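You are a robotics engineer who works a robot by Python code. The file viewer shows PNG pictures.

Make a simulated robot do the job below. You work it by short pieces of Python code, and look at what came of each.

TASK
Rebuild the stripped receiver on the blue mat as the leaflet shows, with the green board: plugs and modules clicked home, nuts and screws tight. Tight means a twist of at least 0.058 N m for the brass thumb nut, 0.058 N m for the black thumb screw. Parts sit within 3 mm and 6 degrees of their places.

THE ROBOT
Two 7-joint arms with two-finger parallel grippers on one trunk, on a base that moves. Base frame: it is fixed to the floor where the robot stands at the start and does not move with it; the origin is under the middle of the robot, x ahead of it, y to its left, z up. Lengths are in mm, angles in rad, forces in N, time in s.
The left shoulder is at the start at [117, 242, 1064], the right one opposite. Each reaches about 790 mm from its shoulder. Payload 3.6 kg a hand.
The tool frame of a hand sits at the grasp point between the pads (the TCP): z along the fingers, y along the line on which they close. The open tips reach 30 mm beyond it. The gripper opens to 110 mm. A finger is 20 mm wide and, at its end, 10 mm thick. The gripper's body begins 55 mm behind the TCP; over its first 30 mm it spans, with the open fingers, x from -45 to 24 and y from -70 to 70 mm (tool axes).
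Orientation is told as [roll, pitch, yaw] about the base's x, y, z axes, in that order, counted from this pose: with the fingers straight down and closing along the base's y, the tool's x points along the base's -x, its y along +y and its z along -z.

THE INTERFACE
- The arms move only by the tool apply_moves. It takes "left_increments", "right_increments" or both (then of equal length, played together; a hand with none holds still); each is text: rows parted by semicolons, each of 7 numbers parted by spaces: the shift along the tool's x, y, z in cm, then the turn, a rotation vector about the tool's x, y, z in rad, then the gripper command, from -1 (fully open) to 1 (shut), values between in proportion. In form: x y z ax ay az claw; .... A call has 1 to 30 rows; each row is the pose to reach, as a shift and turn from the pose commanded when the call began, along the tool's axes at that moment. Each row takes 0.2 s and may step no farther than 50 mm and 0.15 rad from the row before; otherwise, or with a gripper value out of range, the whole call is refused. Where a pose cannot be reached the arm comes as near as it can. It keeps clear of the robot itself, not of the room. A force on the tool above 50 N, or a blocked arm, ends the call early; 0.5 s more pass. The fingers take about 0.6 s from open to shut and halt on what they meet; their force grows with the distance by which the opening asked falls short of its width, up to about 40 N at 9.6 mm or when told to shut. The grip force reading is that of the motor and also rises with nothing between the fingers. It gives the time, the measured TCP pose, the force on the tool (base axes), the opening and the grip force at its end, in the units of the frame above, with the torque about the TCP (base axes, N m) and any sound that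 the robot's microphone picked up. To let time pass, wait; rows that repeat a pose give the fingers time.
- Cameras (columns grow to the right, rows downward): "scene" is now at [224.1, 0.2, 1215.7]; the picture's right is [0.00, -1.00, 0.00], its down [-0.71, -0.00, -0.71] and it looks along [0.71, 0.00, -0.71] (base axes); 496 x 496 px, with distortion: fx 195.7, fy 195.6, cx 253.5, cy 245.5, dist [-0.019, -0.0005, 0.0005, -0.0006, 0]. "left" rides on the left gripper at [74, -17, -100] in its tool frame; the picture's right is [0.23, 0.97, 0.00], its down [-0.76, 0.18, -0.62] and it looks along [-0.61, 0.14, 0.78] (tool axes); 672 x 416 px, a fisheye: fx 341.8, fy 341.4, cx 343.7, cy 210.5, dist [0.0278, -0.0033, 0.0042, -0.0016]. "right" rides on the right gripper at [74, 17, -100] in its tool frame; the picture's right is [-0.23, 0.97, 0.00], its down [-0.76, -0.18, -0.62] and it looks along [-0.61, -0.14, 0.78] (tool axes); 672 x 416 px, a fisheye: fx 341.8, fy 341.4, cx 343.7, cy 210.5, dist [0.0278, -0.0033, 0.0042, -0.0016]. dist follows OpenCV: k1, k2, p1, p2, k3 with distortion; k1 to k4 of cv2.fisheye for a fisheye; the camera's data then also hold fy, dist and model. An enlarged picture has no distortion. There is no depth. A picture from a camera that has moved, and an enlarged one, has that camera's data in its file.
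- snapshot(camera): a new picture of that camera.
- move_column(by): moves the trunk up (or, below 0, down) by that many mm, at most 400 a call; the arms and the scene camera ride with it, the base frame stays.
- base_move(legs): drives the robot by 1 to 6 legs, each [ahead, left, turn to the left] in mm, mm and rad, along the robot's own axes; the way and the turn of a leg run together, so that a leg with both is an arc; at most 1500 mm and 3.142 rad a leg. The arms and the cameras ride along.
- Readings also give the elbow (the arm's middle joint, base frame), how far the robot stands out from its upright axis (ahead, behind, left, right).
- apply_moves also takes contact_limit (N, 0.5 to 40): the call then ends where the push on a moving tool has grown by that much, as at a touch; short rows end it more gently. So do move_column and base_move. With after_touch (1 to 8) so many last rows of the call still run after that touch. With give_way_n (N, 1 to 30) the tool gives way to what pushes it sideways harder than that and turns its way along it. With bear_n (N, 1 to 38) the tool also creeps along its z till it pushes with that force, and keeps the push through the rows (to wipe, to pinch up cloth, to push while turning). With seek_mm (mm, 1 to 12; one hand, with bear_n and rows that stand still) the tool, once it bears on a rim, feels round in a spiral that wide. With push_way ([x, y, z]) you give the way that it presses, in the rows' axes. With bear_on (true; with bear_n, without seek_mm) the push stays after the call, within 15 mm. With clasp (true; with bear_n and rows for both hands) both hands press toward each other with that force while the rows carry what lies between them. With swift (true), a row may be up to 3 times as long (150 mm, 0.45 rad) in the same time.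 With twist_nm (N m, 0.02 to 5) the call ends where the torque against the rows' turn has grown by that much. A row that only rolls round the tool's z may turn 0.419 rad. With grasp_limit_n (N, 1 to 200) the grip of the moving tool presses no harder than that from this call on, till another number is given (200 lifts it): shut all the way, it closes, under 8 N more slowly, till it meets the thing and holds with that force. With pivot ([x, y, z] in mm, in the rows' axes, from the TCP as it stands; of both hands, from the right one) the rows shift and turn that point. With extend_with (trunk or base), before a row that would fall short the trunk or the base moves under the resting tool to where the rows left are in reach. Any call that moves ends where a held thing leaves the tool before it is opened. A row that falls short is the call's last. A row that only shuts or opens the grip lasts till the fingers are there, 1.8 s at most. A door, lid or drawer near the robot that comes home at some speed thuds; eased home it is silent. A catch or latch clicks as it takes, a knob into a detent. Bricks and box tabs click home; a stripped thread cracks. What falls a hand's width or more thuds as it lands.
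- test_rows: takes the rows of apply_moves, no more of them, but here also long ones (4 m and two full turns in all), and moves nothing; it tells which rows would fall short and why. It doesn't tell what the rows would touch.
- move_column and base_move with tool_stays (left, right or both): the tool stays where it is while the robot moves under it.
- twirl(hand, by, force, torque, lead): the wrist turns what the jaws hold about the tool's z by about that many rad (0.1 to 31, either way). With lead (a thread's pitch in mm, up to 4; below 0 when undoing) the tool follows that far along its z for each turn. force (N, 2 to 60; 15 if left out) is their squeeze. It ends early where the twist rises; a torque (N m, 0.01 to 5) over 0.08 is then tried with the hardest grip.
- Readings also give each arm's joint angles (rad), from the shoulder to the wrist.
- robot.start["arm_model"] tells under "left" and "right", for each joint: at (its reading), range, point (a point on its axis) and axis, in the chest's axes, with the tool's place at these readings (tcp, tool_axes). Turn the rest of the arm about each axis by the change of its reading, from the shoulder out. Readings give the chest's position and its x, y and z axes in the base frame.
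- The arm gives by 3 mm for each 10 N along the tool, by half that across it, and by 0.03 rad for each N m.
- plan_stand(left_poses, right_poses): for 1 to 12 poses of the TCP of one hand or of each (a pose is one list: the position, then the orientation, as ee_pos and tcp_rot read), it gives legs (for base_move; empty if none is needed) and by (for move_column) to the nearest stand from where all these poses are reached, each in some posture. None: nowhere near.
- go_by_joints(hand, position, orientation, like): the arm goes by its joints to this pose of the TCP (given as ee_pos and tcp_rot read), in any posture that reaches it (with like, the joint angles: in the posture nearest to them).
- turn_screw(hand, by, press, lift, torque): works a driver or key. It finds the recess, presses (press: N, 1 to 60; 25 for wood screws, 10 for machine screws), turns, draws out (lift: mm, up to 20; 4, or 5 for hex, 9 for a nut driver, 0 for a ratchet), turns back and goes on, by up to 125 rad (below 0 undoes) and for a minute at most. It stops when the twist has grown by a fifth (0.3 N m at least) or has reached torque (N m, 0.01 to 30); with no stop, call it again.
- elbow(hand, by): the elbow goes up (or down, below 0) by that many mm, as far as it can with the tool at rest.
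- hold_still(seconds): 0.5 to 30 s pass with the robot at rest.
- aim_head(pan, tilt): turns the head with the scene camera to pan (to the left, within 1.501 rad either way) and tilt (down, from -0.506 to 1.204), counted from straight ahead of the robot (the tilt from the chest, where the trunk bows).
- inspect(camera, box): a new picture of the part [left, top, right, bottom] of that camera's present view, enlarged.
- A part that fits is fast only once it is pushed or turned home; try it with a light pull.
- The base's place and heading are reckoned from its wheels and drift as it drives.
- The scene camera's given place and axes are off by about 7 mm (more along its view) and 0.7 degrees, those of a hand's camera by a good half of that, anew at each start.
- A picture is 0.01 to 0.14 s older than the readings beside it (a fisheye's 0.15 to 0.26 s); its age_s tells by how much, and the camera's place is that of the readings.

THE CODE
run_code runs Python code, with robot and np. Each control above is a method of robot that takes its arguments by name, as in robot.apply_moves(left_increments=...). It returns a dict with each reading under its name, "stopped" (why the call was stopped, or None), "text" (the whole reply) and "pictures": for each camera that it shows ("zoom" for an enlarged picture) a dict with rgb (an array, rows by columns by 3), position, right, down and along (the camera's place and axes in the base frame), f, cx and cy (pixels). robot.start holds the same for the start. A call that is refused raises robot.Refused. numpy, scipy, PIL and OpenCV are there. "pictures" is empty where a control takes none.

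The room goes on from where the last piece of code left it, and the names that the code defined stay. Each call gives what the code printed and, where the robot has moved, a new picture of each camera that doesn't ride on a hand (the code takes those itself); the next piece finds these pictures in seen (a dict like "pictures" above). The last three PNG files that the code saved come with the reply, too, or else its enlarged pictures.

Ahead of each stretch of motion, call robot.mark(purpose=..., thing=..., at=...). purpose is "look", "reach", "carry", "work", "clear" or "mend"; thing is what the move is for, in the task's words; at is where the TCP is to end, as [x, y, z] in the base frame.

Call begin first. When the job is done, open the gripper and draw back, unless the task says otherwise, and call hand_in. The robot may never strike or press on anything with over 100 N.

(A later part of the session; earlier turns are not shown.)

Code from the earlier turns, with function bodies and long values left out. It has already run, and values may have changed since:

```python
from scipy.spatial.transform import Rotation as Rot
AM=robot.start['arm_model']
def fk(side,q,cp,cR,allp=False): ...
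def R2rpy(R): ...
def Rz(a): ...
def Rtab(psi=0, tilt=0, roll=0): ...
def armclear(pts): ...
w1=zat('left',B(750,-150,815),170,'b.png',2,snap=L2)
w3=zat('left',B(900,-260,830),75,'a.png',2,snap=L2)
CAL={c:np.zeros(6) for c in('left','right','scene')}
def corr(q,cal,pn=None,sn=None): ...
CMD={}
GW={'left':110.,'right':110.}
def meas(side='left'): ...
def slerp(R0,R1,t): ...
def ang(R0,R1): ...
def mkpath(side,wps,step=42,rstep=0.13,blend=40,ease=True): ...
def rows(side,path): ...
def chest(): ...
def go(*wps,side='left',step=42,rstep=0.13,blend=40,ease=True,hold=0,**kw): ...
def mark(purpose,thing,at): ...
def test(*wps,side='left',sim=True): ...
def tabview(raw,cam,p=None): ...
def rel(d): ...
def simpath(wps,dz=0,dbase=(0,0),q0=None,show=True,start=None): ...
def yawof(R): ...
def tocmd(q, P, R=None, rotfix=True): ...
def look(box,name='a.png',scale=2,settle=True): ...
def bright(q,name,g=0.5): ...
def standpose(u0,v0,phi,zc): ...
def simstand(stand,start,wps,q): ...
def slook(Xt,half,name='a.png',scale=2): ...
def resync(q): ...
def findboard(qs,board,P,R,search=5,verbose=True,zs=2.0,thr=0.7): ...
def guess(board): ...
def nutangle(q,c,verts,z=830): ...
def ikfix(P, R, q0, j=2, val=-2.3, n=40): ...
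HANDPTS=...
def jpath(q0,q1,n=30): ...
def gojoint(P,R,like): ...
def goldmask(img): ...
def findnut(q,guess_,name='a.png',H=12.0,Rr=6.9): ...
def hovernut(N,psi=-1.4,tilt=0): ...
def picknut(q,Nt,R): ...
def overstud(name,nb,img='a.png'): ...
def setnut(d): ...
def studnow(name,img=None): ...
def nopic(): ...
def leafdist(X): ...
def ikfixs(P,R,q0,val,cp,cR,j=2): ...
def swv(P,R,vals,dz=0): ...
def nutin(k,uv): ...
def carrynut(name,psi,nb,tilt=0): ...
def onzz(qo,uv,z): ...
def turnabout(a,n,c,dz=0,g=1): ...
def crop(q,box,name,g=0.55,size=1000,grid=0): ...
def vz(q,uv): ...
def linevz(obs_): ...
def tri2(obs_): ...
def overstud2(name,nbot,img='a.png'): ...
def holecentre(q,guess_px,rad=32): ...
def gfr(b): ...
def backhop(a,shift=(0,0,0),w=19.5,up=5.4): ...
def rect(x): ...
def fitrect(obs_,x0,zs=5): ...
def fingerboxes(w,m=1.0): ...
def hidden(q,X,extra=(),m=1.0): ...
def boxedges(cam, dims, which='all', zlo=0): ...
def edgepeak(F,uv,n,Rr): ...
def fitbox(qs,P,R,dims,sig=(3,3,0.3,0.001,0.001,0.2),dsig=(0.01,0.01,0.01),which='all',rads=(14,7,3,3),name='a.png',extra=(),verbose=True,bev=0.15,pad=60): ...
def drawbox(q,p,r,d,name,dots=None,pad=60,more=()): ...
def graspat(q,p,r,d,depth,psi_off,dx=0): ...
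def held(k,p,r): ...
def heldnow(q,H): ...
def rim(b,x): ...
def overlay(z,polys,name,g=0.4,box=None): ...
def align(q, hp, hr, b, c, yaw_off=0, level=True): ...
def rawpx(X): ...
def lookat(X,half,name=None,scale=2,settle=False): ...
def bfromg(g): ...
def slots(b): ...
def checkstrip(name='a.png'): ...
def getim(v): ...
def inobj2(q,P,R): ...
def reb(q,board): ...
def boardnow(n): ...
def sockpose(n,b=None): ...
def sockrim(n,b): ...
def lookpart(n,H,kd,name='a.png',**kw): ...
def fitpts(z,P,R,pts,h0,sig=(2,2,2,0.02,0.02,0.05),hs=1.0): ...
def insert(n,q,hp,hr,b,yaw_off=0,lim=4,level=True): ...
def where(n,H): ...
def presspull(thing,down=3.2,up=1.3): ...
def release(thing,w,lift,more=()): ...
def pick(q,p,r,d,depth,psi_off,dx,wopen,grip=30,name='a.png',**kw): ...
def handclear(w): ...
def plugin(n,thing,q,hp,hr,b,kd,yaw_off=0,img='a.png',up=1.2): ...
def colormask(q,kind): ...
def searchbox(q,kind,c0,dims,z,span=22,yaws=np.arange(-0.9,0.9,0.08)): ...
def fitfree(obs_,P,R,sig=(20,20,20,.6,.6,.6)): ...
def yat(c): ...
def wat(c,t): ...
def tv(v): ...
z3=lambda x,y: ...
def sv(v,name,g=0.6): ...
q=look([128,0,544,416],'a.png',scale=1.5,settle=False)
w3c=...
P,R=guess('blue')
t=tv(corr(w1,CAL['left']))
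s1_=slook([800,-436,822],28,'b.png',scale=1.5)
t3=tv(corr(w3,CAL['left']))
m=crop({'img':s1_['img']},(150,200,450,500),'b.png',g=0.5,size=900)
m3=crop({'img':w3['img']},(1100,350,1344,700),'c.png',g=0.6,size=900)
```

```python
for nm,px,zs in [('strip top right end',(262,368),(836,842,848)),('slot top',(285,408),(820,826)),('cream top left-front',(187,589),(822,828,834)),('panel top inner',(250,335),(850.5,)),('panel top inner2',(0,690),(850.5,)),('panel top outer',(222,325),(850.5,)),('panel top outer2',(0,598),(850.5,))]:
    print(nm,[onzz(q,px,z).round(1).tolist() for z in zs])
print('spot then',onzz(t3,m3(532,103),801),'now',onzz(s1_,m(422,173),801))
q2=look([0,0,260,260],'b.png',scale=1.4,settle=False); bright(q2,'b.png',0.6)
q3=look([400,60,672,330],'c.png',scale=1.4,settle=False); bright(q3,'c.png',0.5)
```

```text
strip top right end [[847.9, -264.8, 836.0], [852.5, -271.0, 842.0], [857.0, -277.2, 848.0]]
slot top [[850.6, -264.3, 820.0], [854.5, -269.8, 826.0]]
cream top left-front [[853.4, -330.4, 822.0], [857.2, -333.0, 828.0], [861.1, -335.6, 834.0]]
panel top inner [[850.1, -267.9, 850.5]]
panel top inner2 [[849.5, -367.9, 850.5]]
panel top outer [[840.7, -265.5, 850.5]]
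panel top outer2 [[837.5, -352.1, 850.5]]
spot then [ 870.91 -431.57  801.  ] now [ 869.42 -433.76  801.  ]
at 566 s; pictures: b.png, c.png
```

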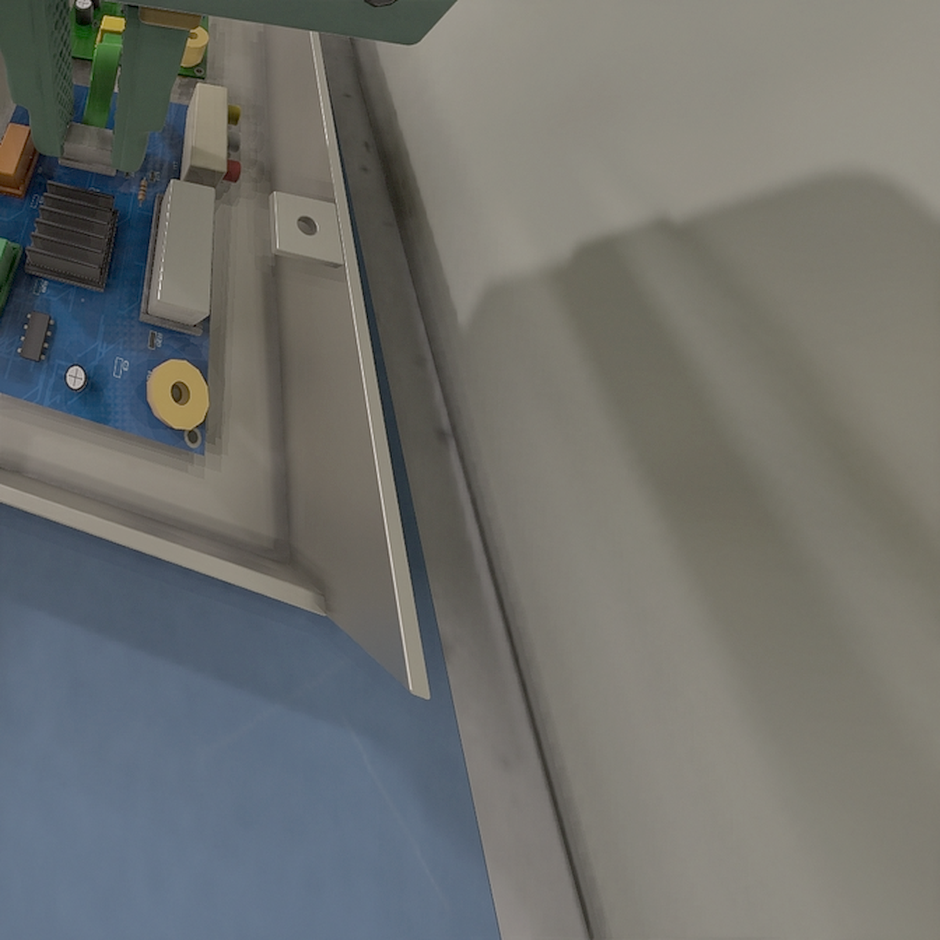

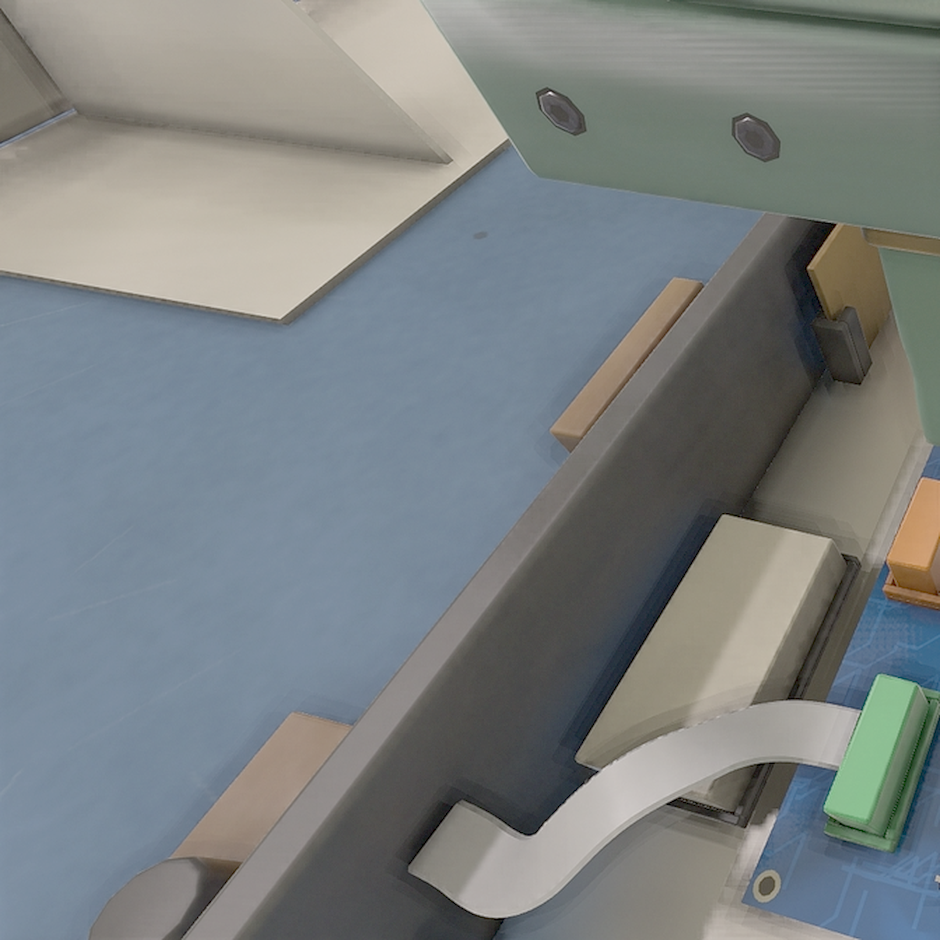

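```python
print('dark line',[onzz(q2,p,800.2).round(1).tolist() for p in [(590,935),(472,500),(352,50)]])
print('mat edge',[onzz(q2,p,800.7).round(1).tolist() for p in [(500,938),(420,545),(338,160)]])
print('back wall top outer corner',onzz(q2,(430,697),850.5),onzz(q2,(412,692),850.5),onzz(q2,(319,35),850.5))
print('panel outer',[onzz(q3,p,850.5).round(1).tolist() for p in [(766,213),(560,470),(187,938)]])
print('panel inner',[onzz(q3,p,850.5).round(1).tolist() for p in [(798,217),(600,470),(242,938)]])
print('leaflet base corner',onzz(q3,(285,320),803),'holder',onzz(q3,(552,431),815),onzz(q3,(676,279),815))
```

```text
dark line [[1048.0, -447.6, 800.2], [1047.7, -389.5, 800.2], [1047.7, -217.3, 800.2]]
mat edge [[1031.2, -451.3, 800.7], [1031.0, -401.4, 800.7], [1029.1, -288.0, 800.7]]
back wall top outer corner [ 998.75 -414.27  850.5 ] [ 996.17 -414.36  850.5 ] [1002.41 -267.02  850.5 ]
panel outer [[838.8, -262.6, 850.5], [836.9, -340.2, 850.5], [835.5, -409.7, 850.5]]
panel inner [[847.2, -262.5, 850.5], [844.0, -338.7, 850.5], [842.1, -408.3, 850.5]]
leaflet base corner [ 672.13 -286.67  803.  ] holder [ 793.27 -313.75  815.  ] [ 793.38 -255.7   815.  ]
at 566 s; pictures: none, as the robot has not moved
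```

```python
print(CMD['left'][0],meas()[0],R2rpy(CMD['left'][1]),GW)
Rp=Rtab(np.pi/2-0.024)
test((rel([0.5,0,48]),),([842.3,-290,902],Rp),([842.3,-290,868],),([827,-280,868],Rtab(np.pi/2)))
```

```text
[ 924.54 -314.35  855.6 ] [ 924.19 -314.79  854.2 ] [-0.    0.01  1.55] {'left': 0, 'right': 110.0}
test: every row is in reach
 sim: err 0.0 q [-0.68, 2.02, -0.57, 1.85, 1.87, -0.2, 2.95] elbow [ 786. -231. 1340.] d 408 leaflet clearance 192
at 566 s; pictures: scene
```

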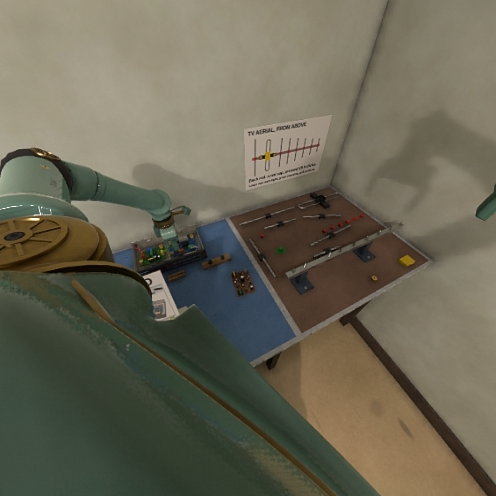

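```python
Rp=Rtab(-np.pi/2-0.024)
W=[(rel([0.5,0,48]),),([885,-302,912],Rtab(0.0)),([842.3,-290,902],Rp),([842.3,-290,868],),([827,-280,868],Rtab(-np.pi/2))]
test(*W)
for k in range(1,6): simpath(W[:k])
swv(np.array([842.3,-290,868]),Rp,[-2.5,-2.3,-2.1,-1.9,-1.7,-1.5])
```

```text
test: left hand would fall short: row 26, 27 (row 26: joint 5, 7 at its end (1 is at the shoulder); short by 8.0 mm and 2.112 rad; another posture of the arm reaches the last pose; with extend_with the robot looks for a place from which the rows are in reach)
 sim: err 0.0 q [1.55, 1.79, -2.23, 1.85, 1.6, -0.98, 0.03] elbow [ 752.  -83. 1256.] d 408 leaflet clearance 179
 sim: err 0.0 0.00 q [1.49, 1.65, -2.02, 1.48, 1.96, -1.11, 2.85] elbow [ 773. -126. 1256.] d 483 clear 191 195
 sim: err 0.0 0.00 q [1.54, 1.76, -2.04, 1.69, 1.84, -1.17, 1.46] elbow [ 759.  -95. 1260.] d 442 clear 192 197
 sim: err 0.0 0.00 q [1.57, 1.83, -2.11, 1.86, 1.7, -1.14, -0.01] elbow [ 747.  -73. 1258.] d 406 clear 192 195
 sim: err 0.0 0.00 q [1.56, 1.75, -2.23, 1.79, 1.66, -0.98, -0.03] elbow [ 759.  -95. 1254.] d 422 clear 190 190
 sim: err 0.0 0.00 q [1.55, 1.79, -2.23, 1.85, 1.6, -0.98, 0.03] elbow [ 752.  -83. 1256.] d 408 clear 179 179
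   -2.5 [1.95, 1.84, -2.5, 1.79, 1.63, -1.13, -0.02] [ 745.  -76. 1227.] 176 
   -2.3 [1.65, 1.76, -2.3, 1.79, 1.65, -1.01, -0.03] [ 756.  -91. 1249.] 188 
   -2.1 [1.4, 1.73, -2.1, 1.79, 1.66, -0.94, -0.04] [ 762. -100. 1261.] 192 
   -1.9 [1.16, 1.72, -1.9, 1.79, 1.67, -0.89, -0.04] [ 765. -107. 1269.] 195 
   -1.7 [0.93, 1.71, -1.7, 1.79, 1.68, -0.85, -0.05] [ 768. -114. 1275.] 196 
   -1.5 [0.7, 1.71, -1.5, 1.79, 1.69, -0.81, -0.06] [ 771. -120. 1281.] 198
at 566 s; pictures: scene
```

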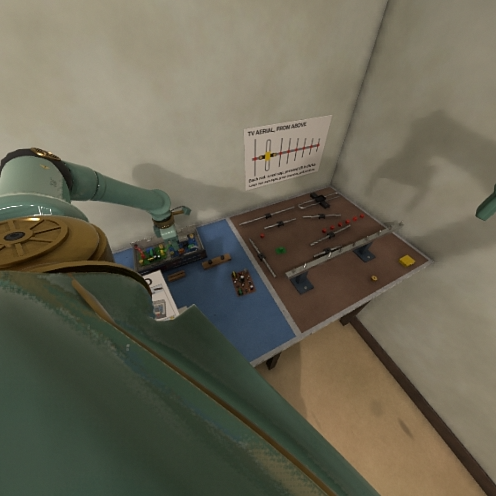

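```python
Rq=Rtab(-1.56)
W=[(rel([0.5,0,47]),),([885,-302,910],Rtab(0.0)),([842.3,-290,896],Rq)]
print(robot.test_rows(left_increments=rows('left',mkpath('left',W,rstep=0.145,blend=12)))['text'])
mark('clear','white plug',rel([0,0,47]))
go((rel([0.5,0,-1.3]),None,20.5),ease=False,hold=1,quiet=True)
go((rel([0,0,22]),),(rel([0,0,48]),),quiet=True,blend=10)
mark('reach','receiver front panel',[842.3,-290,868])
r=go(([885,-302,910],Rtab(0.0)),([842.3,-290,896],Rq),rstep=0.145)
q=look([128,0,544,416],'a.png',scale=1.5); bright(q,'a.png',0.6); resync(q)
```

```text
every row is in reach
t 572.9 stop: None | P [843.6, -290.5, 896.4] rpy [-0.002, 0.001, -1.568] F [-0.1, 0.4, 1.0] M [-0.02, -0.0, 0.03] w 21.2 gf 0.0
   q [1.49, 1.82, -2.06, 1.85, 1.71, -1.09, 0.01] elbow [ 749.  -80. 1262.] cmd [ 842.3 -290.   896. ]
at 573 s; pictures: scene, a.png
```

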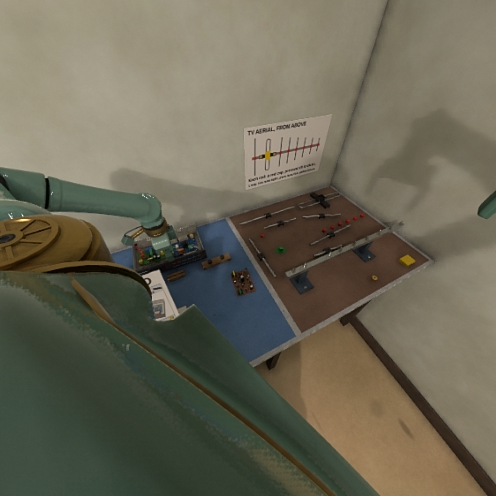

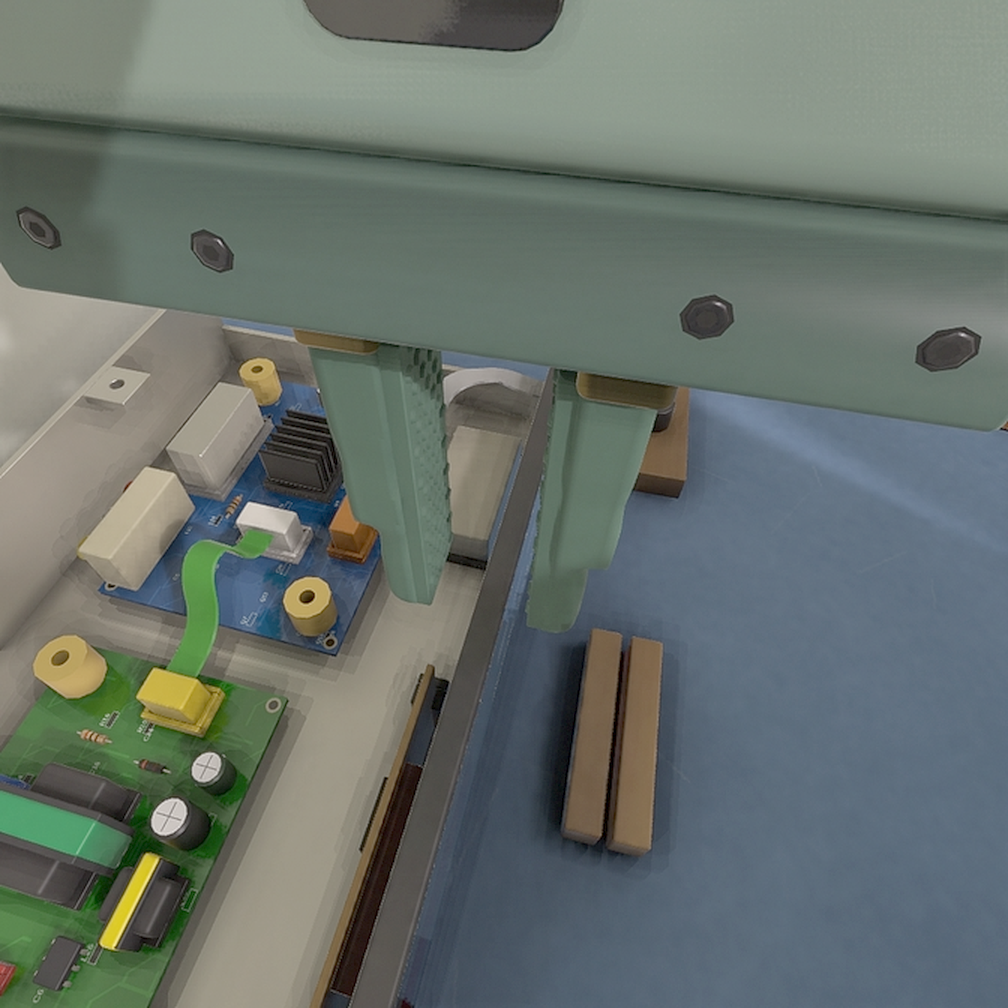

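```python
m=crop(q,(330,500,700,1008),'b.png',g=0.6,size=1016)
print(q['pose'][0],q['meas'][0])
P,R=findboard([q],'blue',*guess('blue')); print(P,R if P is None else yawof(R))
print('holder',[onzz(q,p,814).round(1).tolist() for p in [(592,630),(562,833),(663,641),(650,849)]])
print('block',onzz(q,(683,495),801),onzz(q,(640,490),801))
```

```text
b.png origin (330, 500) scale 2.0
[ 843.03 -290.62  896.51] [ 843.54 -290.46  896.4 ]
too few marks blue 2
None None
holder [[812.6, -310.9, 814.0], [813.2, -251.3, 814.0], [790.4, -312.3, 814.0], [790.6, -252.9, 814.0]]
block [ 783.24 -385.44  801.  ] [ 800.22 -384.05  801.  ]
at 573 s; pictures: b.png
```

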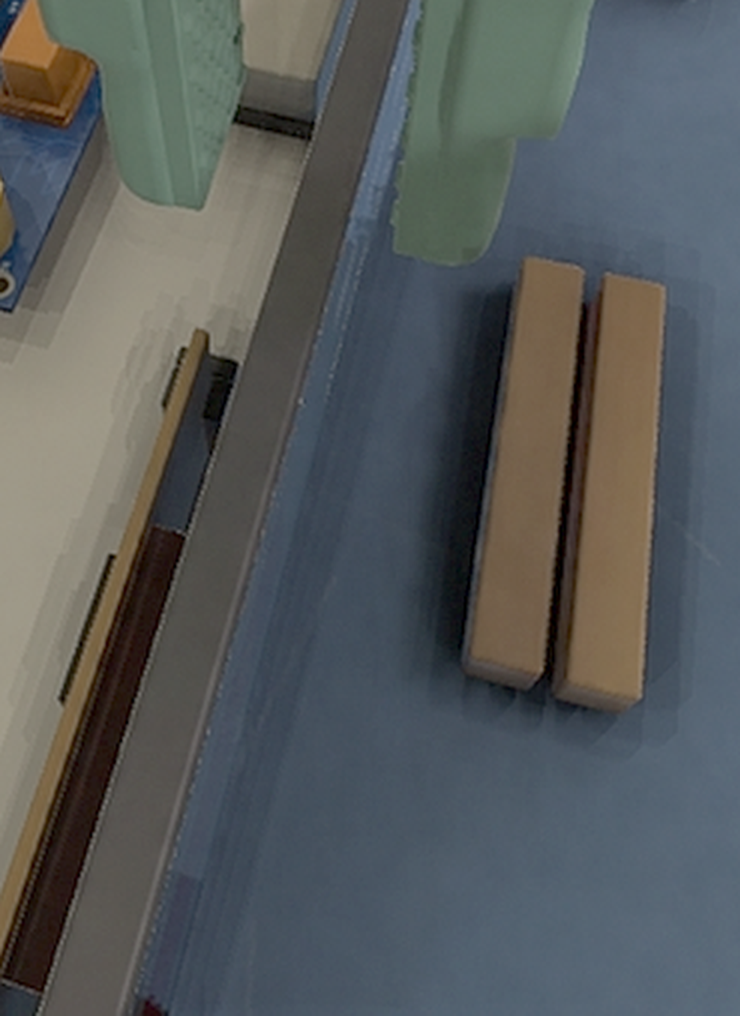

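```python
for z in (850.5,):
    print('inner',[onzz(q,m(*p),z).round(1).tolist() for p in [(352,0),(238,365),(38,1012)]])
    print('outer',[onzz(q,m(*p),z).round(1).tolist() for p in [(408,0),(300,400),(133,1012)]])
print('strip end',[onzz(q,m(201,331),z).round(1).tolist() for z in (836,840,844)])
```

```text
inner [[845.6, -327.9, 850.5], [847.5, -269.7, 850.5], [849.3, -207.1, 850.5]]
outer [[837.5, -329.8, 850.5], [839.2, -267.3, 850.5], [840.9, -209.1, 850.5]]
strip end [[855.6, -278.7, 836.0], [854.9, -277.1, 840.0], [854.2, -275.5, 844.0]]
at 573 s; pictures: none, as the robot has not moved
```

```python
G,RG=tocmd(q,np.array([842.7,-294,868.5]),Rtab(-np.pi/2-0.029))
mark('reach','receiver front panel',G)
go((G+[0,0,16],RG),(G,),step=16,blend=4,quiet=True)
r=go((None,None,0),grasp_limit_n=35,ease=False,hold=1)
mark('work','receiver',G+[-15,6,0])
r=go((rel([-15,6,0]),Rz(0.029)@RG),step=4,hold=1)
k=look([128,0,544,416],'a.png',scale=1.5); bright(k,'a.png',0.6)
```

```text
t 575.4 stop: None | P [842.2, -294.5, 866.9] rpy [-0.003, 0.002, -1.6] F [-0.9, -0.3, -0.3] M [-0.04, -0.11, -0.02] w 7.5 gf 33.1
   q [1.45, 1.74, -2.13, 1.79, 1.67, -0.97, -0.04] elbow [ 763. -100. 1255.] cmd [ 843.  -293.9  868.4]
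t 576.9 stop: None | P [829.1, -288.3, 867.5] rpy [0.004, -0.006, -1.583] F [2.3, -2.8, -0.4] M [0.12, 0.09, -0.2] w 7.6 gf 33.4
   q [1.44, 1.77, -2.13, 1.85, 1.61, -0.95, 0.03] elbow [ 757.  -92. 1260.] cmd [ 828.  -287.9  868.4]
at 577 s; pictures: scene, a.png
```

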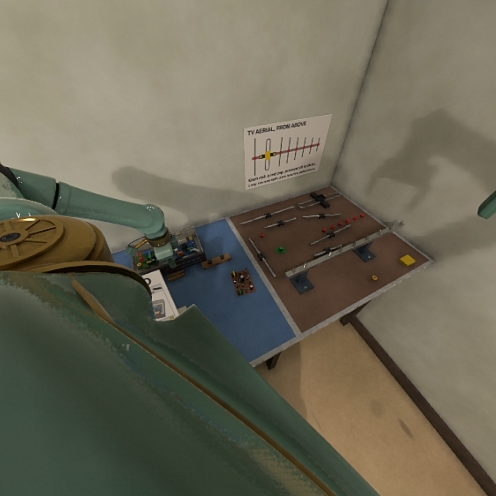

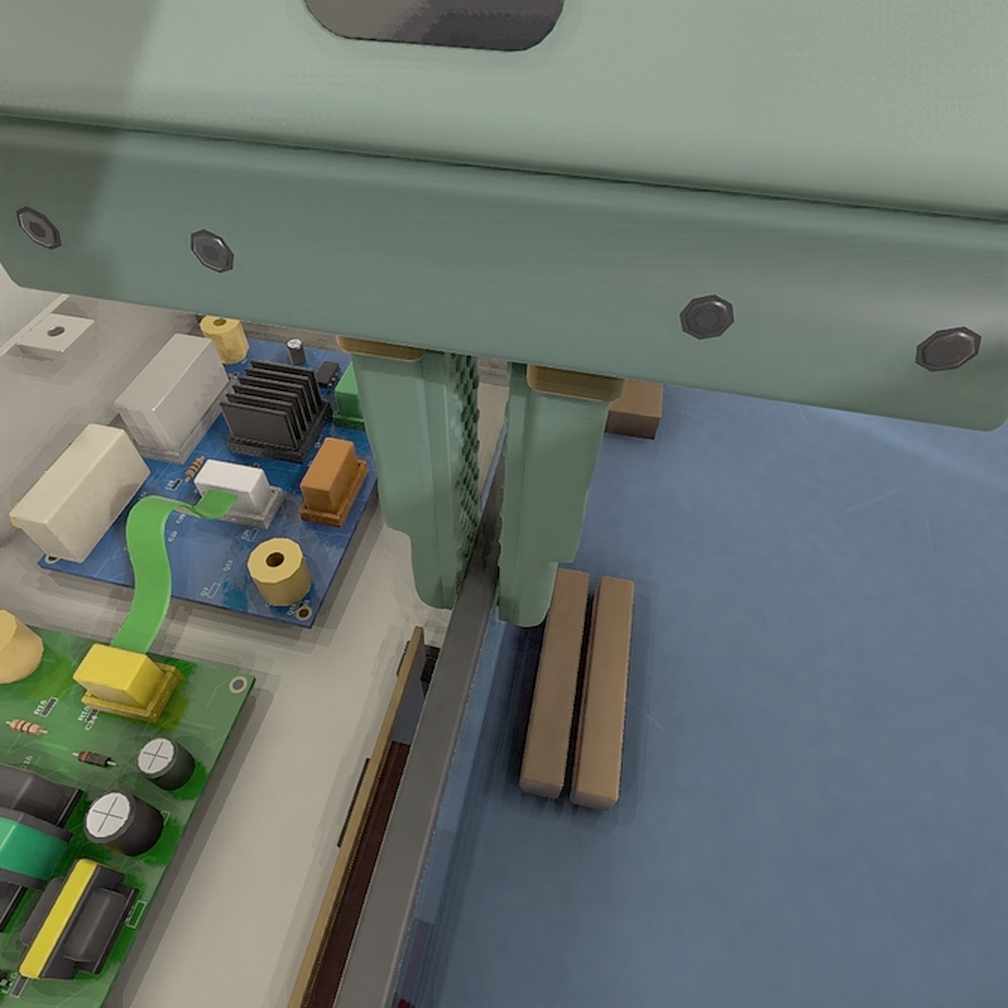

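```python
k2=look([400,60,672,416],'b.png',scale=1.4,settle=False); bright(k2,'b.png',0.6)
print('tab hole',onzz(k,(56,330),850.5))
print('inner',[onzz(k,p,850.5).round(1).tolist() for p in [(450,615),(336,1005)]],'outer',[onzz(k,p,850.5).round(1).tolist() for p in [(485,618),(391,1005)]])
print(k['pose'][0],R2rpy(k['pose'][1]))
```

```text
tab hole [ 976.92 -340.12  850.5 ]
inner [[833.2, -270.8, 850.5], [834.0, -205.5, 850.5]] outer [[825.9, -271.7, 850.5], [826.1, -207.3, 850.5]]
[ 828.78 -287.91  868.99] [ 0.   -0.01 -1.58]
at 577 s; pictures: b.png
```

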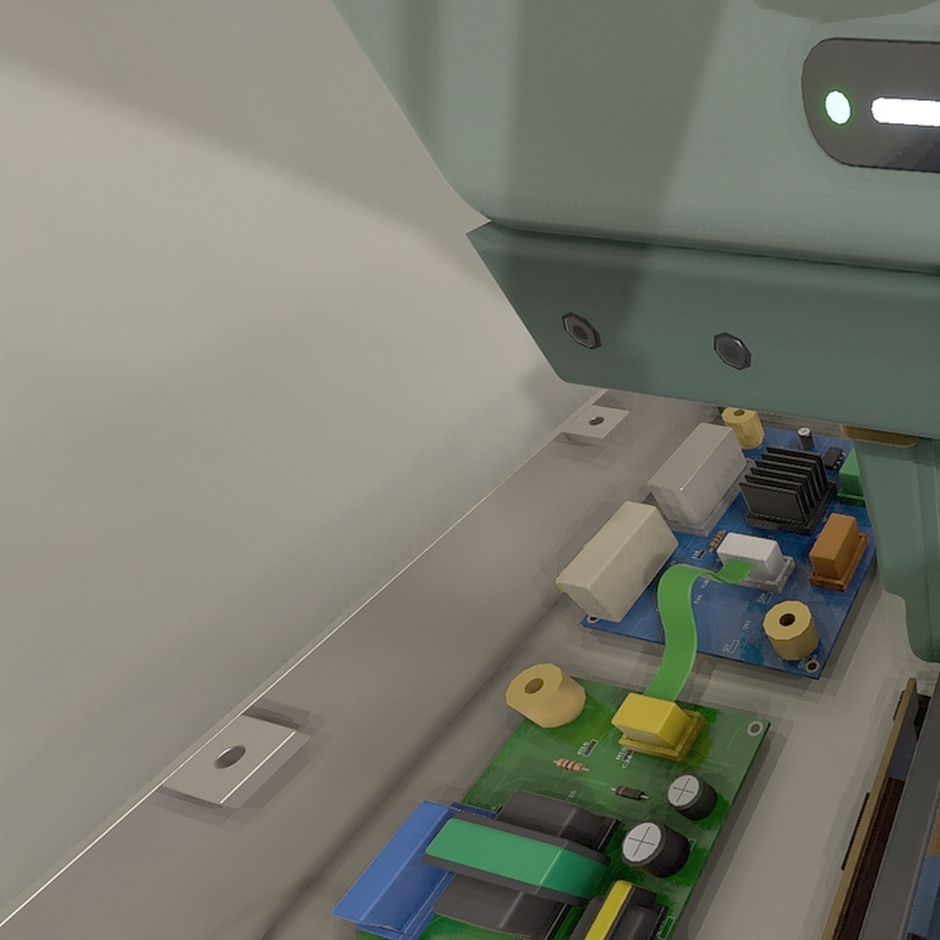

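```python
h1_,h2_=onzz(k2,(596,421),850.5),onzz(k2,(230,757),850.5); print(h1_,h2_,np.linalg.norm(h1_-h2_),np.arctan2(-(h2_-h1_)[0],(h2_-h1_)[1]))
Ry=lambda a:Rot.from_euler('y',a).as_matrix()
Rx=lambda a:Rot.from_euler('x',a).as_matrix()
RC0=np.array([[0,0,1],[1,0,0],[0,1,0.]])  # columns: tool x=Yc, y=Zc, z=Xc
def covpose(F,yaw,phi,piv):
    # cover frame (front edge middle, underside) tilted by phi about piv (cover coords)
    Rc=Rz(yaw); piv=np.array(piv,float); return F+Rc@(piv-Ry(phi)@piv),Rc@Ry(phi)
def handon(C,delta,gam,d,w,y0=0,gap=0):
    # hand whose lower pad lies under the front edge, d in along the finger; delta: pitch against the sheet
    P,Rc=C; R=Rc@Ry(delta)@Rz(gam)@RC0; return P+Rc@[0,y0,0]+R@[0,w/2+gap,d-30],R
F0=np.array([823,187,838.5]); F1=np.array([826,-279.5,850.5])
def seq(gam):
    C=lambda ph:covpose(F0,-np.pi/2,ph,(159,0,-38)); D=lambda ph:covpose(F1,0,ph,(159,0,0)); r=np.radians
    pick=[handon(C(0),r(45),gam,-40,44),handon(C(0),r(45),gam,30,44),handon(C(r(20)),0,gam,35,2)]
    pick.append((pick[-1][0]+[0,0,80],pick[-1][1]))
    pl=[handon(D(r(20)),0,gam,35,2)]; pl.insert(0,(pl[0][0]+[0,0,55],pl[0][1])); pl+=[handon(D(r(10)),r(35),gam,30,44),handon(D(0),r(50),gam,-5,44)]
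    return pick,pl
for gam in (0.0,0.52):
    pk,pl=seq(gam)
    for P,R in pk+pl: print(gam,P.round(0),'wrist',(P-190*R[:,2]).round(0),'low',round((P+HANDPTS@R.T)[:,2].min()))
def bestpost(P,R,stand,vals=(-2.5,-2.2,-1.9,-1.6,-1.3,-1.0),seeds=None):
    cp,cR=standpose(*stand); out=[]
    for val in vals:
        for s in seeds:
            q,e=ikfixs(P,R,np.array(s),val,cp,cR)
            if e<2e-3:
                _,_,pts,_=fk('left',q,cp,cR,True); out.append((round(armclear(pts)),np.round(q,2).tolist(),pts[3].round(0).tolist())); break
    return out
pk,pl=seq(0.52)
for st in [(238,-278,-1.204,1270),(238,-350,-1.204,1270)]:
    print('place',st)
    for o in bestpost(*pl[1],st,seeds=[[1.45,1.74,-2.13,1.79,1.0,-2,0.5],[1.45,1.74,-2.13,1.79,0,-2,0.5]]): print('  ',o)
for st in [(238,-120,-1.204,1270),(238,-50,-1.204,1270)]:
    print('pick',st)
    for o in bestpost(*pk[2],st,seeds=[[1.45,1.74,-2.13,1.79,1.0,-2,0.5],[1.45,2.2,-2.13,1.2,2,-2,-1]]): print('  ',o)
```

```text
[ 976.99 -339.6   850.5 ] [ 978.9  -216.67  850.5 ] 122.9536845389205 -0.01552932228797494
0.0 [823. 221. 904.] wrist [ 823.  355. 1038.] low 868
0.0 [823. 171. 854.] wrist [823. 306. 988.] low 819
0.0 [823. 159. 890.] wrist [823. 338. 955.] low 852
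0.0 [823. 159. 970.] wrist [ 823.  338. 1035.] low 932
0.0 [ 841. -280.  959.] wrist [ 662. -280. 1024.] low 922
0.0 [ 841. -280.  904.] wrist [ 662. -280.  969.] low 867
0.0 [ 844. -280.  894.] wrist [ 710. -280. 1028.] low 858
0.0 [ 820. -280.  891.] wrist [ 698. -280. 1037.] low 856
0.52 [788. 214. 897.] wrist [ 694.  331. 1014.] low 861
0.52 [823. 171. 854.] wrist [729. 288. 971.] low 818
0.52 [825. 160. 890.] wrist [731. 315. 946.] low 845
0.52 [825. 160. 970.] wrist [ 731.  315. 1026.] low 925
0.52 [ 840. -277.  959.] wrist [ 685. -371. 1016.] low 914
0.52 [ 840. -277.  904.] wrist [ 685. -371.  961.] low 859
0.52 [ 844. -280.  894.] wrist [ 727. -374. 1010.] low 858
0.52 [ 823. -297.  888.] wrist [ 717. -391. 1014.] low 851
place (238, -278, -1.204, 1270)
   (103, [1.41, 1.15, -2.5, 1.93, 1.55, -2.4, 2.24], [790.0, -266.0, 1209.0])
   (99, [1.18, 1.24, -2.2, 1.93, 1.54, -2.54, 2.23], [788.0, -236.0, 1195.0])
   (96, [0.93, 1.28, -1.9, 1.93, 1.53, -2.63, 2.22], [784.0, -214.0, 1183.0])
   (94, [0.68, 1.29, -1.6, 1.93, 1.51, -2.71, 2.21], [778.0, -197.0, 1172.0])
   (92, [0.43, 1.28, -1.3, 1.93, 1.5, -2.79, 2.2], [771.0, -181.0, 1161.0])
place (238, -350, -1.204, 1270)
   (105, [1.3, 1.33, -2.5, 2.01, 1.34, -2.36, 2.23], [790.0, -279.0, 1214.0])
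   (101, [1.05, 1.39, -2.2, 2.01, 1.31, -2.42, 2.2], [786.0, -259.0, 1208.0])
   (98, [0.78, 1.41, -1.9, 2.01, 1.29, -2.46, 2.17], [782.0, -245.0, 1203.0])
   (95, [0.51, 1.42, -1.6, 2.01, 1.27, -2.49, 2.15], [778.0, -234.0, 1198.0])
   (93, [0.24, 1.41, -1.3, 2.01, 1.25, -2.52, 2.12], [774.0, -223.0, 1193.0])
   (90, [-0.03, 1.39, -1.0, 2.01, 1.22, -2.54, 2.09], [768.0, -212.0, 1187.0])
pick (238, -120, -1.204, 1270)
   (81, [-0.45, 1.12, -1.9, 0.86, 0.01, -2.65, 2.94], [700.0, 98.0, 1135.0])
   (84, [-0.61, 1.13, -1.6, 0.86, -0.28, -2.49, 2.78], [697.0, 109.0, 1147.0])
   (87, [-0.77, 1.12, -1.3, 0.86, -0.55, -2.35, 2.67], [692.0, 121.0, 1158.0])
   (90, [-0.92, 1.09, -1.0, 0.86, -0.8, -2.22, 2.57], [684.0, 134.0, 1167.0])
pick (238, -50, -1.204, 1270)
   (115, [0.14, 1.23, -2.49, 1.23, 0.21, -2.81, 2.92], [745.0, 105.0, 1145.0])
   (121, [-0.04, 1.28, -2.2, 1.23, -0.11, -2.59, 2.69], [745.0, 120.0, 1160.0])
   (125, [-0.26, 1.31, -1.9, 1.23, -0.32, -2.45, 2.55], [742.0, 133.0, 1171.0])
   (128, [-0.48, 1.32, -1.6, 1.23, -0.49, -2.34, 2.46], [738.0, 145.0, 1181.0])
   (132, [-0.7, 1.32, -1.3, 1.23, -0.64, -2.24, 2.38], [733.0, 156.0, 1189.0])
   (135, [-0.92, 1.29, -1.0, 1.23, -0.8, -2.13, 2.31], [726.0, 169.0, 1197.0])
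at 577 s; pictures: none, as the robot has not moved
```

```python
z1_=lookat(h2_+[3,0,0],28,'a.png',scale=1.5); bright(z1_,'a.png',0.7)
z2_=lookat([915,-285,835],60,'b.png',scale=1.5); bright(z2_,'b.png',0.7)
print('ribbon top guess',tri2([(q,(205,545)),(k,(150,500))]))
```

```text
ribbon top guess (array([ 975.36, -333.43,  774.37]), [0.16, 0.16])
at 577 s; pictures: a.png, b.png
```

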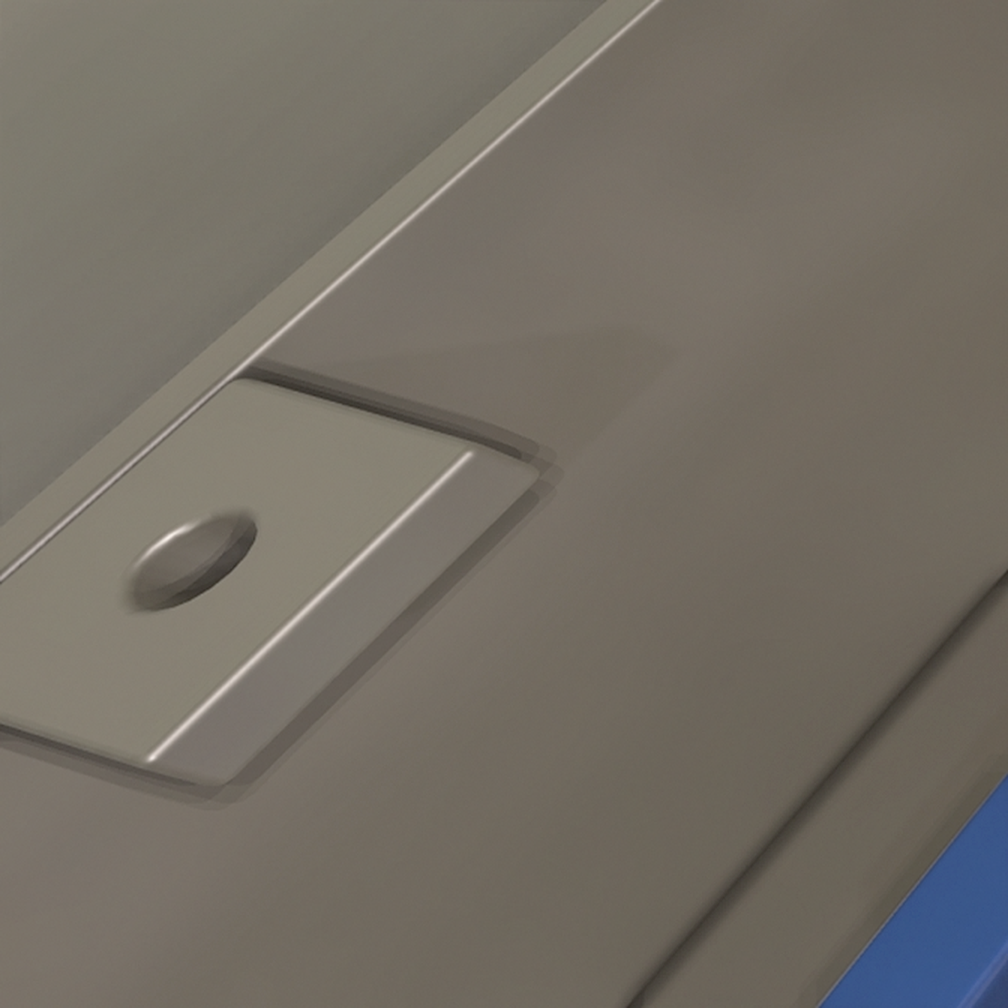

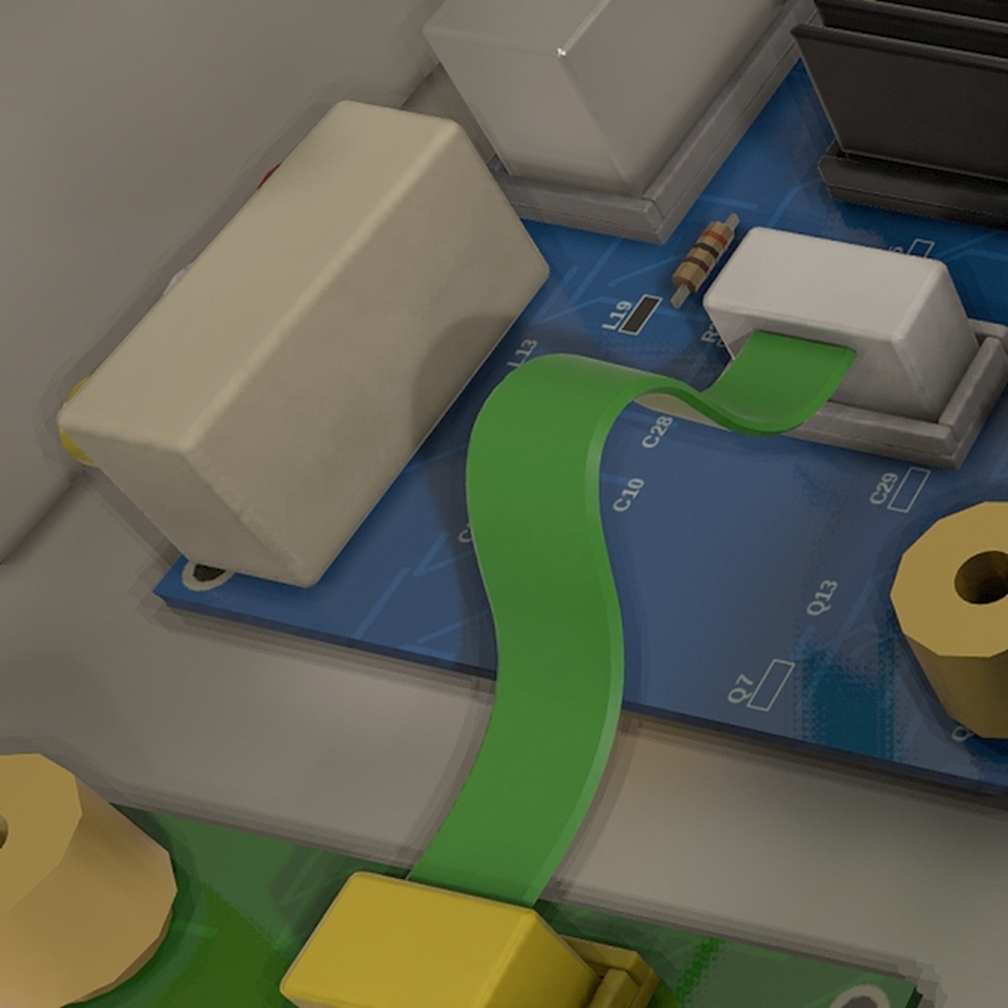

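```python
def seq(gam,phi):
    C=lambda ph:covpose(F0,-np.pi/2,ph,(159,0,-38)); D=lambda ph:covpose(F1,0,ph,(159,0,0)); r=np.radians
    pick=[handon(C(0),r(45),gam,-20,44),handon(C(0),r(45),gam,30,44),handon(C(r(phi)),0,gam,35,2)]
    pick.append((pick[-1][0]+[0,0,80],pick[-1][1]))
    pl=[handon(D(r(phi)),0,gam,35,2)]; pl.insert(0,(pl[0][0]+[0,0,55],pl[0][1])); pl+=[handon(D(r(10)),r(35),gam,30,44),handon(D(0),r(50),gam,-5,44)]
    return pick,pl
rg=np.array(AM['left']['range'])
def evalseq(poses,stand,val,seed):
    cp,cR=standpose(*stand); q=np.array(seed,float); out=[]; mc=1e9; mm=9; me=0
    for P,R in poses:
        q,e=ikfixs(P,R,q,val,cp,cR); _,_,pts,_=fk('left',q,cp,cR,True); mc=min(mc,armclear(pts)); mm=min(mm,(q-rg[:,0]).min(),(rg[:,1]-q).min()); me=max(me,e); out.append(q.round(2).tolist())
    return round(mc),round(float(mm),2),round(float(me),4),out
for gam in (0.35,0.52,0.7):
  for phi in (20,28):
    pk,pl=seq(gam,phi); s='gam %.2f phi %d: '%(gam,phi)
    for st in [(238,-90,-1.204,1270),(238,-40,-1.204,1270)]:
        s+=' pick%d %s'%(st[1],evalseq(pk,st,-2.1,[0,1.3,-2.1,1.2,0,-2.3,2.5])[:3])
    for st in [(238,-200,-1.204,1270),(238,-278,-1.204,1270),(238,-340,-1.204,1270)]:
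        s+=' pl%d %s'%(st[1],evalseq(pl,st,-2.1,[1.2,1.3,-2.1,1.9,1.5,-2.5,2.2])[:3])
    print(s)
pk,pl=seq(0.52,25)
print(evalseq(pk,(238,-40,-1.204,1270),-2.1,[0,1.3,-2.1,1.2,0,-2.3,2.5]))
print(evalseq(pl,(238,-278,-1.204,1270),-2.1,[1.2,1.3,-2.1,1.9,1.5,-2.5,2.2]))
```

```text
gam 0.35 phi 20:  pick-90 (101, 0.05, 0.0109) pick-40 (134, 0.25, 0.0) pl-200 (67, 0.09, 0.0) pl-278 (67, 0.22, 0.0) pl-340 (67, 0.27, 0.0)
gam 0.35 phi 28:  pick-90 (130, 0.26, 0.0) pick-40 (151, 0.47, 0.0) pl-200 (78, 0.33, 0.0) pl-278 (78, 0.25, 0.0) pl-340 (77, 0.2, 0.0)
gam 0.52 phi 20:  pick-90 (100, 0.05, 0.0109) pick-40 (127, 0.25, 0.0) pl-200 (89, 0.05, 0.0017) pl-278 (89, 0.05, 0.0021) pl-340 (89, 0.23, 0.0)
gam 0.52 phi 28:  pick-90 (116, 0.27, 0.0) pick-40 (136, 0.47, 0.0) pl-200 (101, 0.14, 0.0) pl-278 (100, 0.26, 0.0) pl-340 (100, 0.26, 0.0)
gam 0.70 phi 20:  pick-90 (94, 0.05, 0.0119) pick-40 (116, 0.24, 0.0) pl-200 (111, 0.05, 0.0015) pl-278 (116, 0.05, 0.0031) pl-340 (114, 0.06, 0.0)
gam 0.70 phi 28:  pick-90 (96, 0.25, 0.0) pick-40 (117, 0.47, 0.0) pl-200 (120, 0.05, 0.0009) pl-278 (123, 0.05, 0.0014) pl-340 (124, 0.22, 0.0)
(136, 0.47, 0.0, [[-0.12, 1.46, -2.1, 1.53, -0.6, -2.02, 1.95], [0.01, 1.45, -2.1, 1.47, -0.69, -1.82, 1.86], [-0.03, 1.42, -2.1, 1.42, -0.45, -2.32, 2.35], [-0.06, 1.66, -2.1, 1.65, -0.53, -2.38, 2.36]])
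(95, 0.18, 0.0, [[1.31, 1.47, -2.1, 2.15, 1.61, -2.68, 2.09], [1.17, 1.33, -2.1, 1.99, 1.46, -2.46, 2.04], [1.26, 1.42, -2.1, 1.98, 1.34, -2.01, 1.47], [1.29, 1.37, -2.1, 1.99, 1.42, -1.99, 1.45]])
at 577 s; pictures: none, as the robot has not moved
```

```python
GAM=0.52; rad=np.radians
st=(238,-48,-1.204,1270)
print(chest()[0],standpose(238,-278,-1.204,1270)[0])
Hh=handon((F0,Rz(-np.pi/2)),rad(45),GAM,-25,50,gap=-4)
print('hover',Hh[0].round(1),Hh[1].round(2))
S=(np.array([835,-288+230,985.]),Rtab(-1.75))
q0=simpath([(rel([0,0,25]),),([835,-288,985],Rtab(-1.75))])
for wps in ([(Hh[0]+[15,0,60],Hh[1]),(Hh[0],)],[([850,90,990],slerp(S[1],Hh[1],0.6)),(Hh[0]+[10,5,40],Hh[1]),(Hh[0],)]):
    qq,mc,me,pts=simstand(st,S,wps,q0); print(qq.round(2),round(mc),round(me,1),pts[3].round(0))
    sv_=CMD['left']; CMD['left']=S; print('rows',len(mkpath('left',wps)),'handclear',handclear(wps),'umax',max((P+HANDPTS@R.T)[:,0].max() for P,R,g in mkpath('left',wps)).round(),'zmin',min((P+HANDPTS@R.T)[:,2].min() for P,R,g in mkpath('left',wps)).round()); CMD['left']=sv_
```

```text
[ 248.07 -309.63 1267.7 ] [ 250.99 -311.81 1270.  ]
hover [795.7 205.9 887.1] [[ 0.87  0.    0.5 ]
 [ 0.35 -0.71 -0.61]
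 [ 0.35  0.71 -0.61]]
 sim: err 0.0 0.00 q [1.49, 1.98, -1.77, 2.02, 1.89, -1.44, -0.09] elbow [ 722.  -42. 1277.] d 369 clear 185 206
[ 1.6   2.54 -2.54  1.51  0.12  0.76 -1.47] 122 34.9 [ 571.  288. 1261.]
rows 14 handclear 100 umax 896.0 zmin 851.0
[ 1.6   2.54 -2.54  1.51  0.12  0.76 -1.47] 145 34.9 [ 571.  288. 1261.]
rows 13 handclear 118 umax 898.0 zmin 851.0
at 577 s; pictures: none, as the robot has not moved
```

```python
def jpaths(q0,q1,cp,cR,n=30,show=True):
    mc=mh=1e9; zmin=1e9; umax=0; tr=[]; Rs=[]
    for t in np.linspace(0,1,n):
        p,R,pts,_=fk('left',np.array(q0)+(np.array(q1)-q0)*t,cp,cR,True); hp=p+HANDPTS@R.T
        mc=min(mc,armclear(pts)); mh=min(mh,min(leafdist(x) for x in hp)); zmin=min(zmin,hp[:,2].min()); umax=max(umax,hp[:,0].max(),pts[5][0]+55); tr.append(p); Rs.append(R)
    tr=np.array(tr); d=tr[-1]-tr[0]; d/=np.linalg.norm(d); dev=np.linalg.norm(np.cross(tr-tr[0],d),axis=1).max()
    print(' joints: arm clear %.0f hand clear %.0f zmin %.0f umax %.0f dev %.0f len %.0f rot %.2f'%(mc,mh,zmin,umax,dev,np.linalg.norm(np.diff(tr,axis=0),axis=1).sum(),sum(ang(a,b) for a,b in zip(Rs,Rs[1:]))),'mid',tr[[7,15,22]].round(0).tolist(),'elbow',pts[3].round(0),np.round(q1,2))
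cp,cR=standpose(*st)
for lift in ([835,-288,985],[880,-260,985],[900,-288,960]):
    q0=simpath([(rel([0,0,25]),),(lift,Rtab(-1.75))],show=False); print(lift,q0.round(2))
    for val in (-2.1,-1.7):
        q1,e=ikfixs(Hh[0]+[10,10,45],Hh[1],np.array([-0.12,1.46,-2.1,1.53,-0.6,-2.02,1.95]),val,cp,cR); jpaths(q0,q1,cp,cR)
```

```text
[835, -288, 985] [ 1.49  1.98 -1.77  2.02  1.89 -1.44 -0.09]
 joints: arm clear 136 hand clear 140 zmin 896 umax 1003 dev 160 len 462 rot 3.17 mid [[907.0, 100.0, 949.0], [965.0, 177.0, 979.0], [938.0, 176.0, 962.0]] elbow [ 765.  122. 1240.] [-0.22  1.54 -2.1   1.56 -0.56 -2.15  2.08]
 joints: arm clear 139 hand clear 140 zmin 896 umax 1013 dev 169 len 468 rot 3.15 mid [[917.0, 95.0, 959.0], [976.0, 159.0, 987.0], [943.0, 162.0, 960.0]] elbow [ 764.  124. 1242.] [-0.61  1.54 -1.7   1.56 -0.59 -2.13  2.07]
[880, -260, 985] [ 1.5   1.99 -1.78  1.84  1.95 -1.44 -0.28]
 joints: arm clear 144 hand clear 140 zmin 896 umax 1023 dev 174 len 476 rot 3.38 mid [[935.0, 133.0, 960.0], [985.0, 195.0, 998.0], [951.0, 181.0, 971.0]] elbow [ 765.  122. 1240.] [-0.22  1.54 -2.1   1.56 -0.56 -2.15  2.08]
 joints: arm clear 145 hand clear 140 zmin 896 umax 1034 dev 180 len 483 rot 3.37 mid [[945.0, 128.0, 971.0], [997.0, 177.0, 1006.0], [957.0, 166.0, 969.0]] elbow [ 764.  124. 1242.] [-0.61  1.54 -1.7   1.56 -0.59 -2.13  2.07]
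[900, -288, 960] [ 1.52  1.85 -1.85  1.71  1.94 -1.37 -0.31]
 joints: arm clear 143 hand clear 140 zmin 894 umax 1025 dev 169 len 484 rot 3.33 mid [[945.0, 119.0, 932.0], [988.0, 192.0, 975.0], [950.0, 183.0, 958.0]] elbow [ 765.  122. 1240.] [-0.22  1.54 -2.1   1.56 -0.56 -2.15  2.08]
 joints: arm clear 144 hand clear 140 zmin 895 umax 1034 dev 173 len 485 rot 3.32 mid [[953.0, 115.0, 940.0], [997.0, 179.0, 981.0], [954.0, 172.0, 957.0]] elbow [ 764.  124. 1242.] [-0.61  1.54 -1.7   1.56 -0.59 -2.13  2.07]
at 577 s; pictures: none, as the robot has not moved
```

```python
cp0,cR0=chest(); cp1=cp0+[0,230,0]
qa=simpath([(rel([0,0,25]),),(rel([0,0,60]),)],show=False); Pa,Ra=fk('left',qa,cp0,cR0)
Hv=(Hh[0]+[5,5,25],Hh[1]); qb,e=ikfixs(*Hv,np.array([-0.12,1.46,-2.1,1.53,-0.6,-2.02,1.95]),-2.1,cp1,cR0); print(qa.round(2),qb.round(2),ang(Ra,Hv[1]))
def seglen(q0,q1,cp,n=9):
    L=0;A=0;pr=None;mc=1e9;zm=1e9
    for t in np.linspace(0,1,n):
        p,R,pts,_=fk('left',q0+(q1-q0)*t,cp,cR0,True); zm=min(zm,p[2])
        mc=min(mc,min(leafdist(pts[3]+(pts[5]-pts[3])*s) for s in (0,.25,.5,.75,1)))
        if pr: L+=np.linalg.norm(p-pr[0]); A+=ang(R,pr[1])
        pr=(p,R)
    return L,A,mc,zm
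from scipy.optimize import minimize
def cost(qm):
    a=seglen(qa,qm,cp0); b=seglen(qm,qb,cp1); p,R,pts,_=fk('left',qm,cp0,cR0,True)
    return a[0]+b[0]+120*(a[1]+b[1])+5*max(0,125-min(a[2],b[2]))+5*max(0,925-a[3])+5*max(0,908-b[3])+5*max(0,945-p[2])+20*(np.linalg.norm(qm-qa)**2+np.linalg.norm(qm-qb)**2)/3
s=minimize(cost,(qa+qb)/2,method='Powell',options=dict(maxfev=900,xtol=0.02,ftol=0.002)); qm=s.x; print(qm.round(2),s.fun)
Pm,Rm=fk('left',qm,cp0,cR0); print(Pm.round(0),Rm.round(2))
jpaths(qa,qm,cp0,cR0); jpaths(qm,qb,cp1,cR0)
print('test natural:',robot.test_rows(left_increments=rows('left',mkpath('left',[(rel([0,0,60]),),(Hv[0]-[0,230,-100],Hv[1]),(Hv[0]-[0,230,0],)])))['text'])
```

```text
[ 1.47  1.9  -1.95  1.97  1.73 -1.22  0.07] [-0.19  1.51 -2.1   1.54 -0.58 -2.09  2.03] 1.5892878383407179
[ 1.04  1.78 -2.07  1.93  0.44 -1.57  0.88] 861.9245444543576
[ 952. -179.  945.] [[ 0.04  0.45  0.89]
 [ 0.84 -0.5   0.22]
 [ 0.54  0.74 -0.4 ]]
 joints: arm clear 146 hand clear 142 zmin 875 umax 988 dev 36 len 190 rot 1.29 mid [[862.0, -234.0, 912.0], [903.0, -190.0, 915.0], [934.0, -174.0, 929.0]] elbow [ 755.  -90. 1279.] [ 1.04  1.78 -2.07  1.93  0.44 -1.57  0.88]
 joints: arm clear 123 hand clear 140 zmin 875 umax 991 dev 34 len 241 rot 1.35 mid [[954.0, 91.0, 942.0], [928.0, 124.0, 930.0], [877.0, 159.0, 915.0]] elbow [ 760.  125. 1229.] [-0.19  1.51 -2.1   1.54 -0.58 -2.09  2.03]
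test natural: every row is in reach
at 577 s; pictures: scene
```

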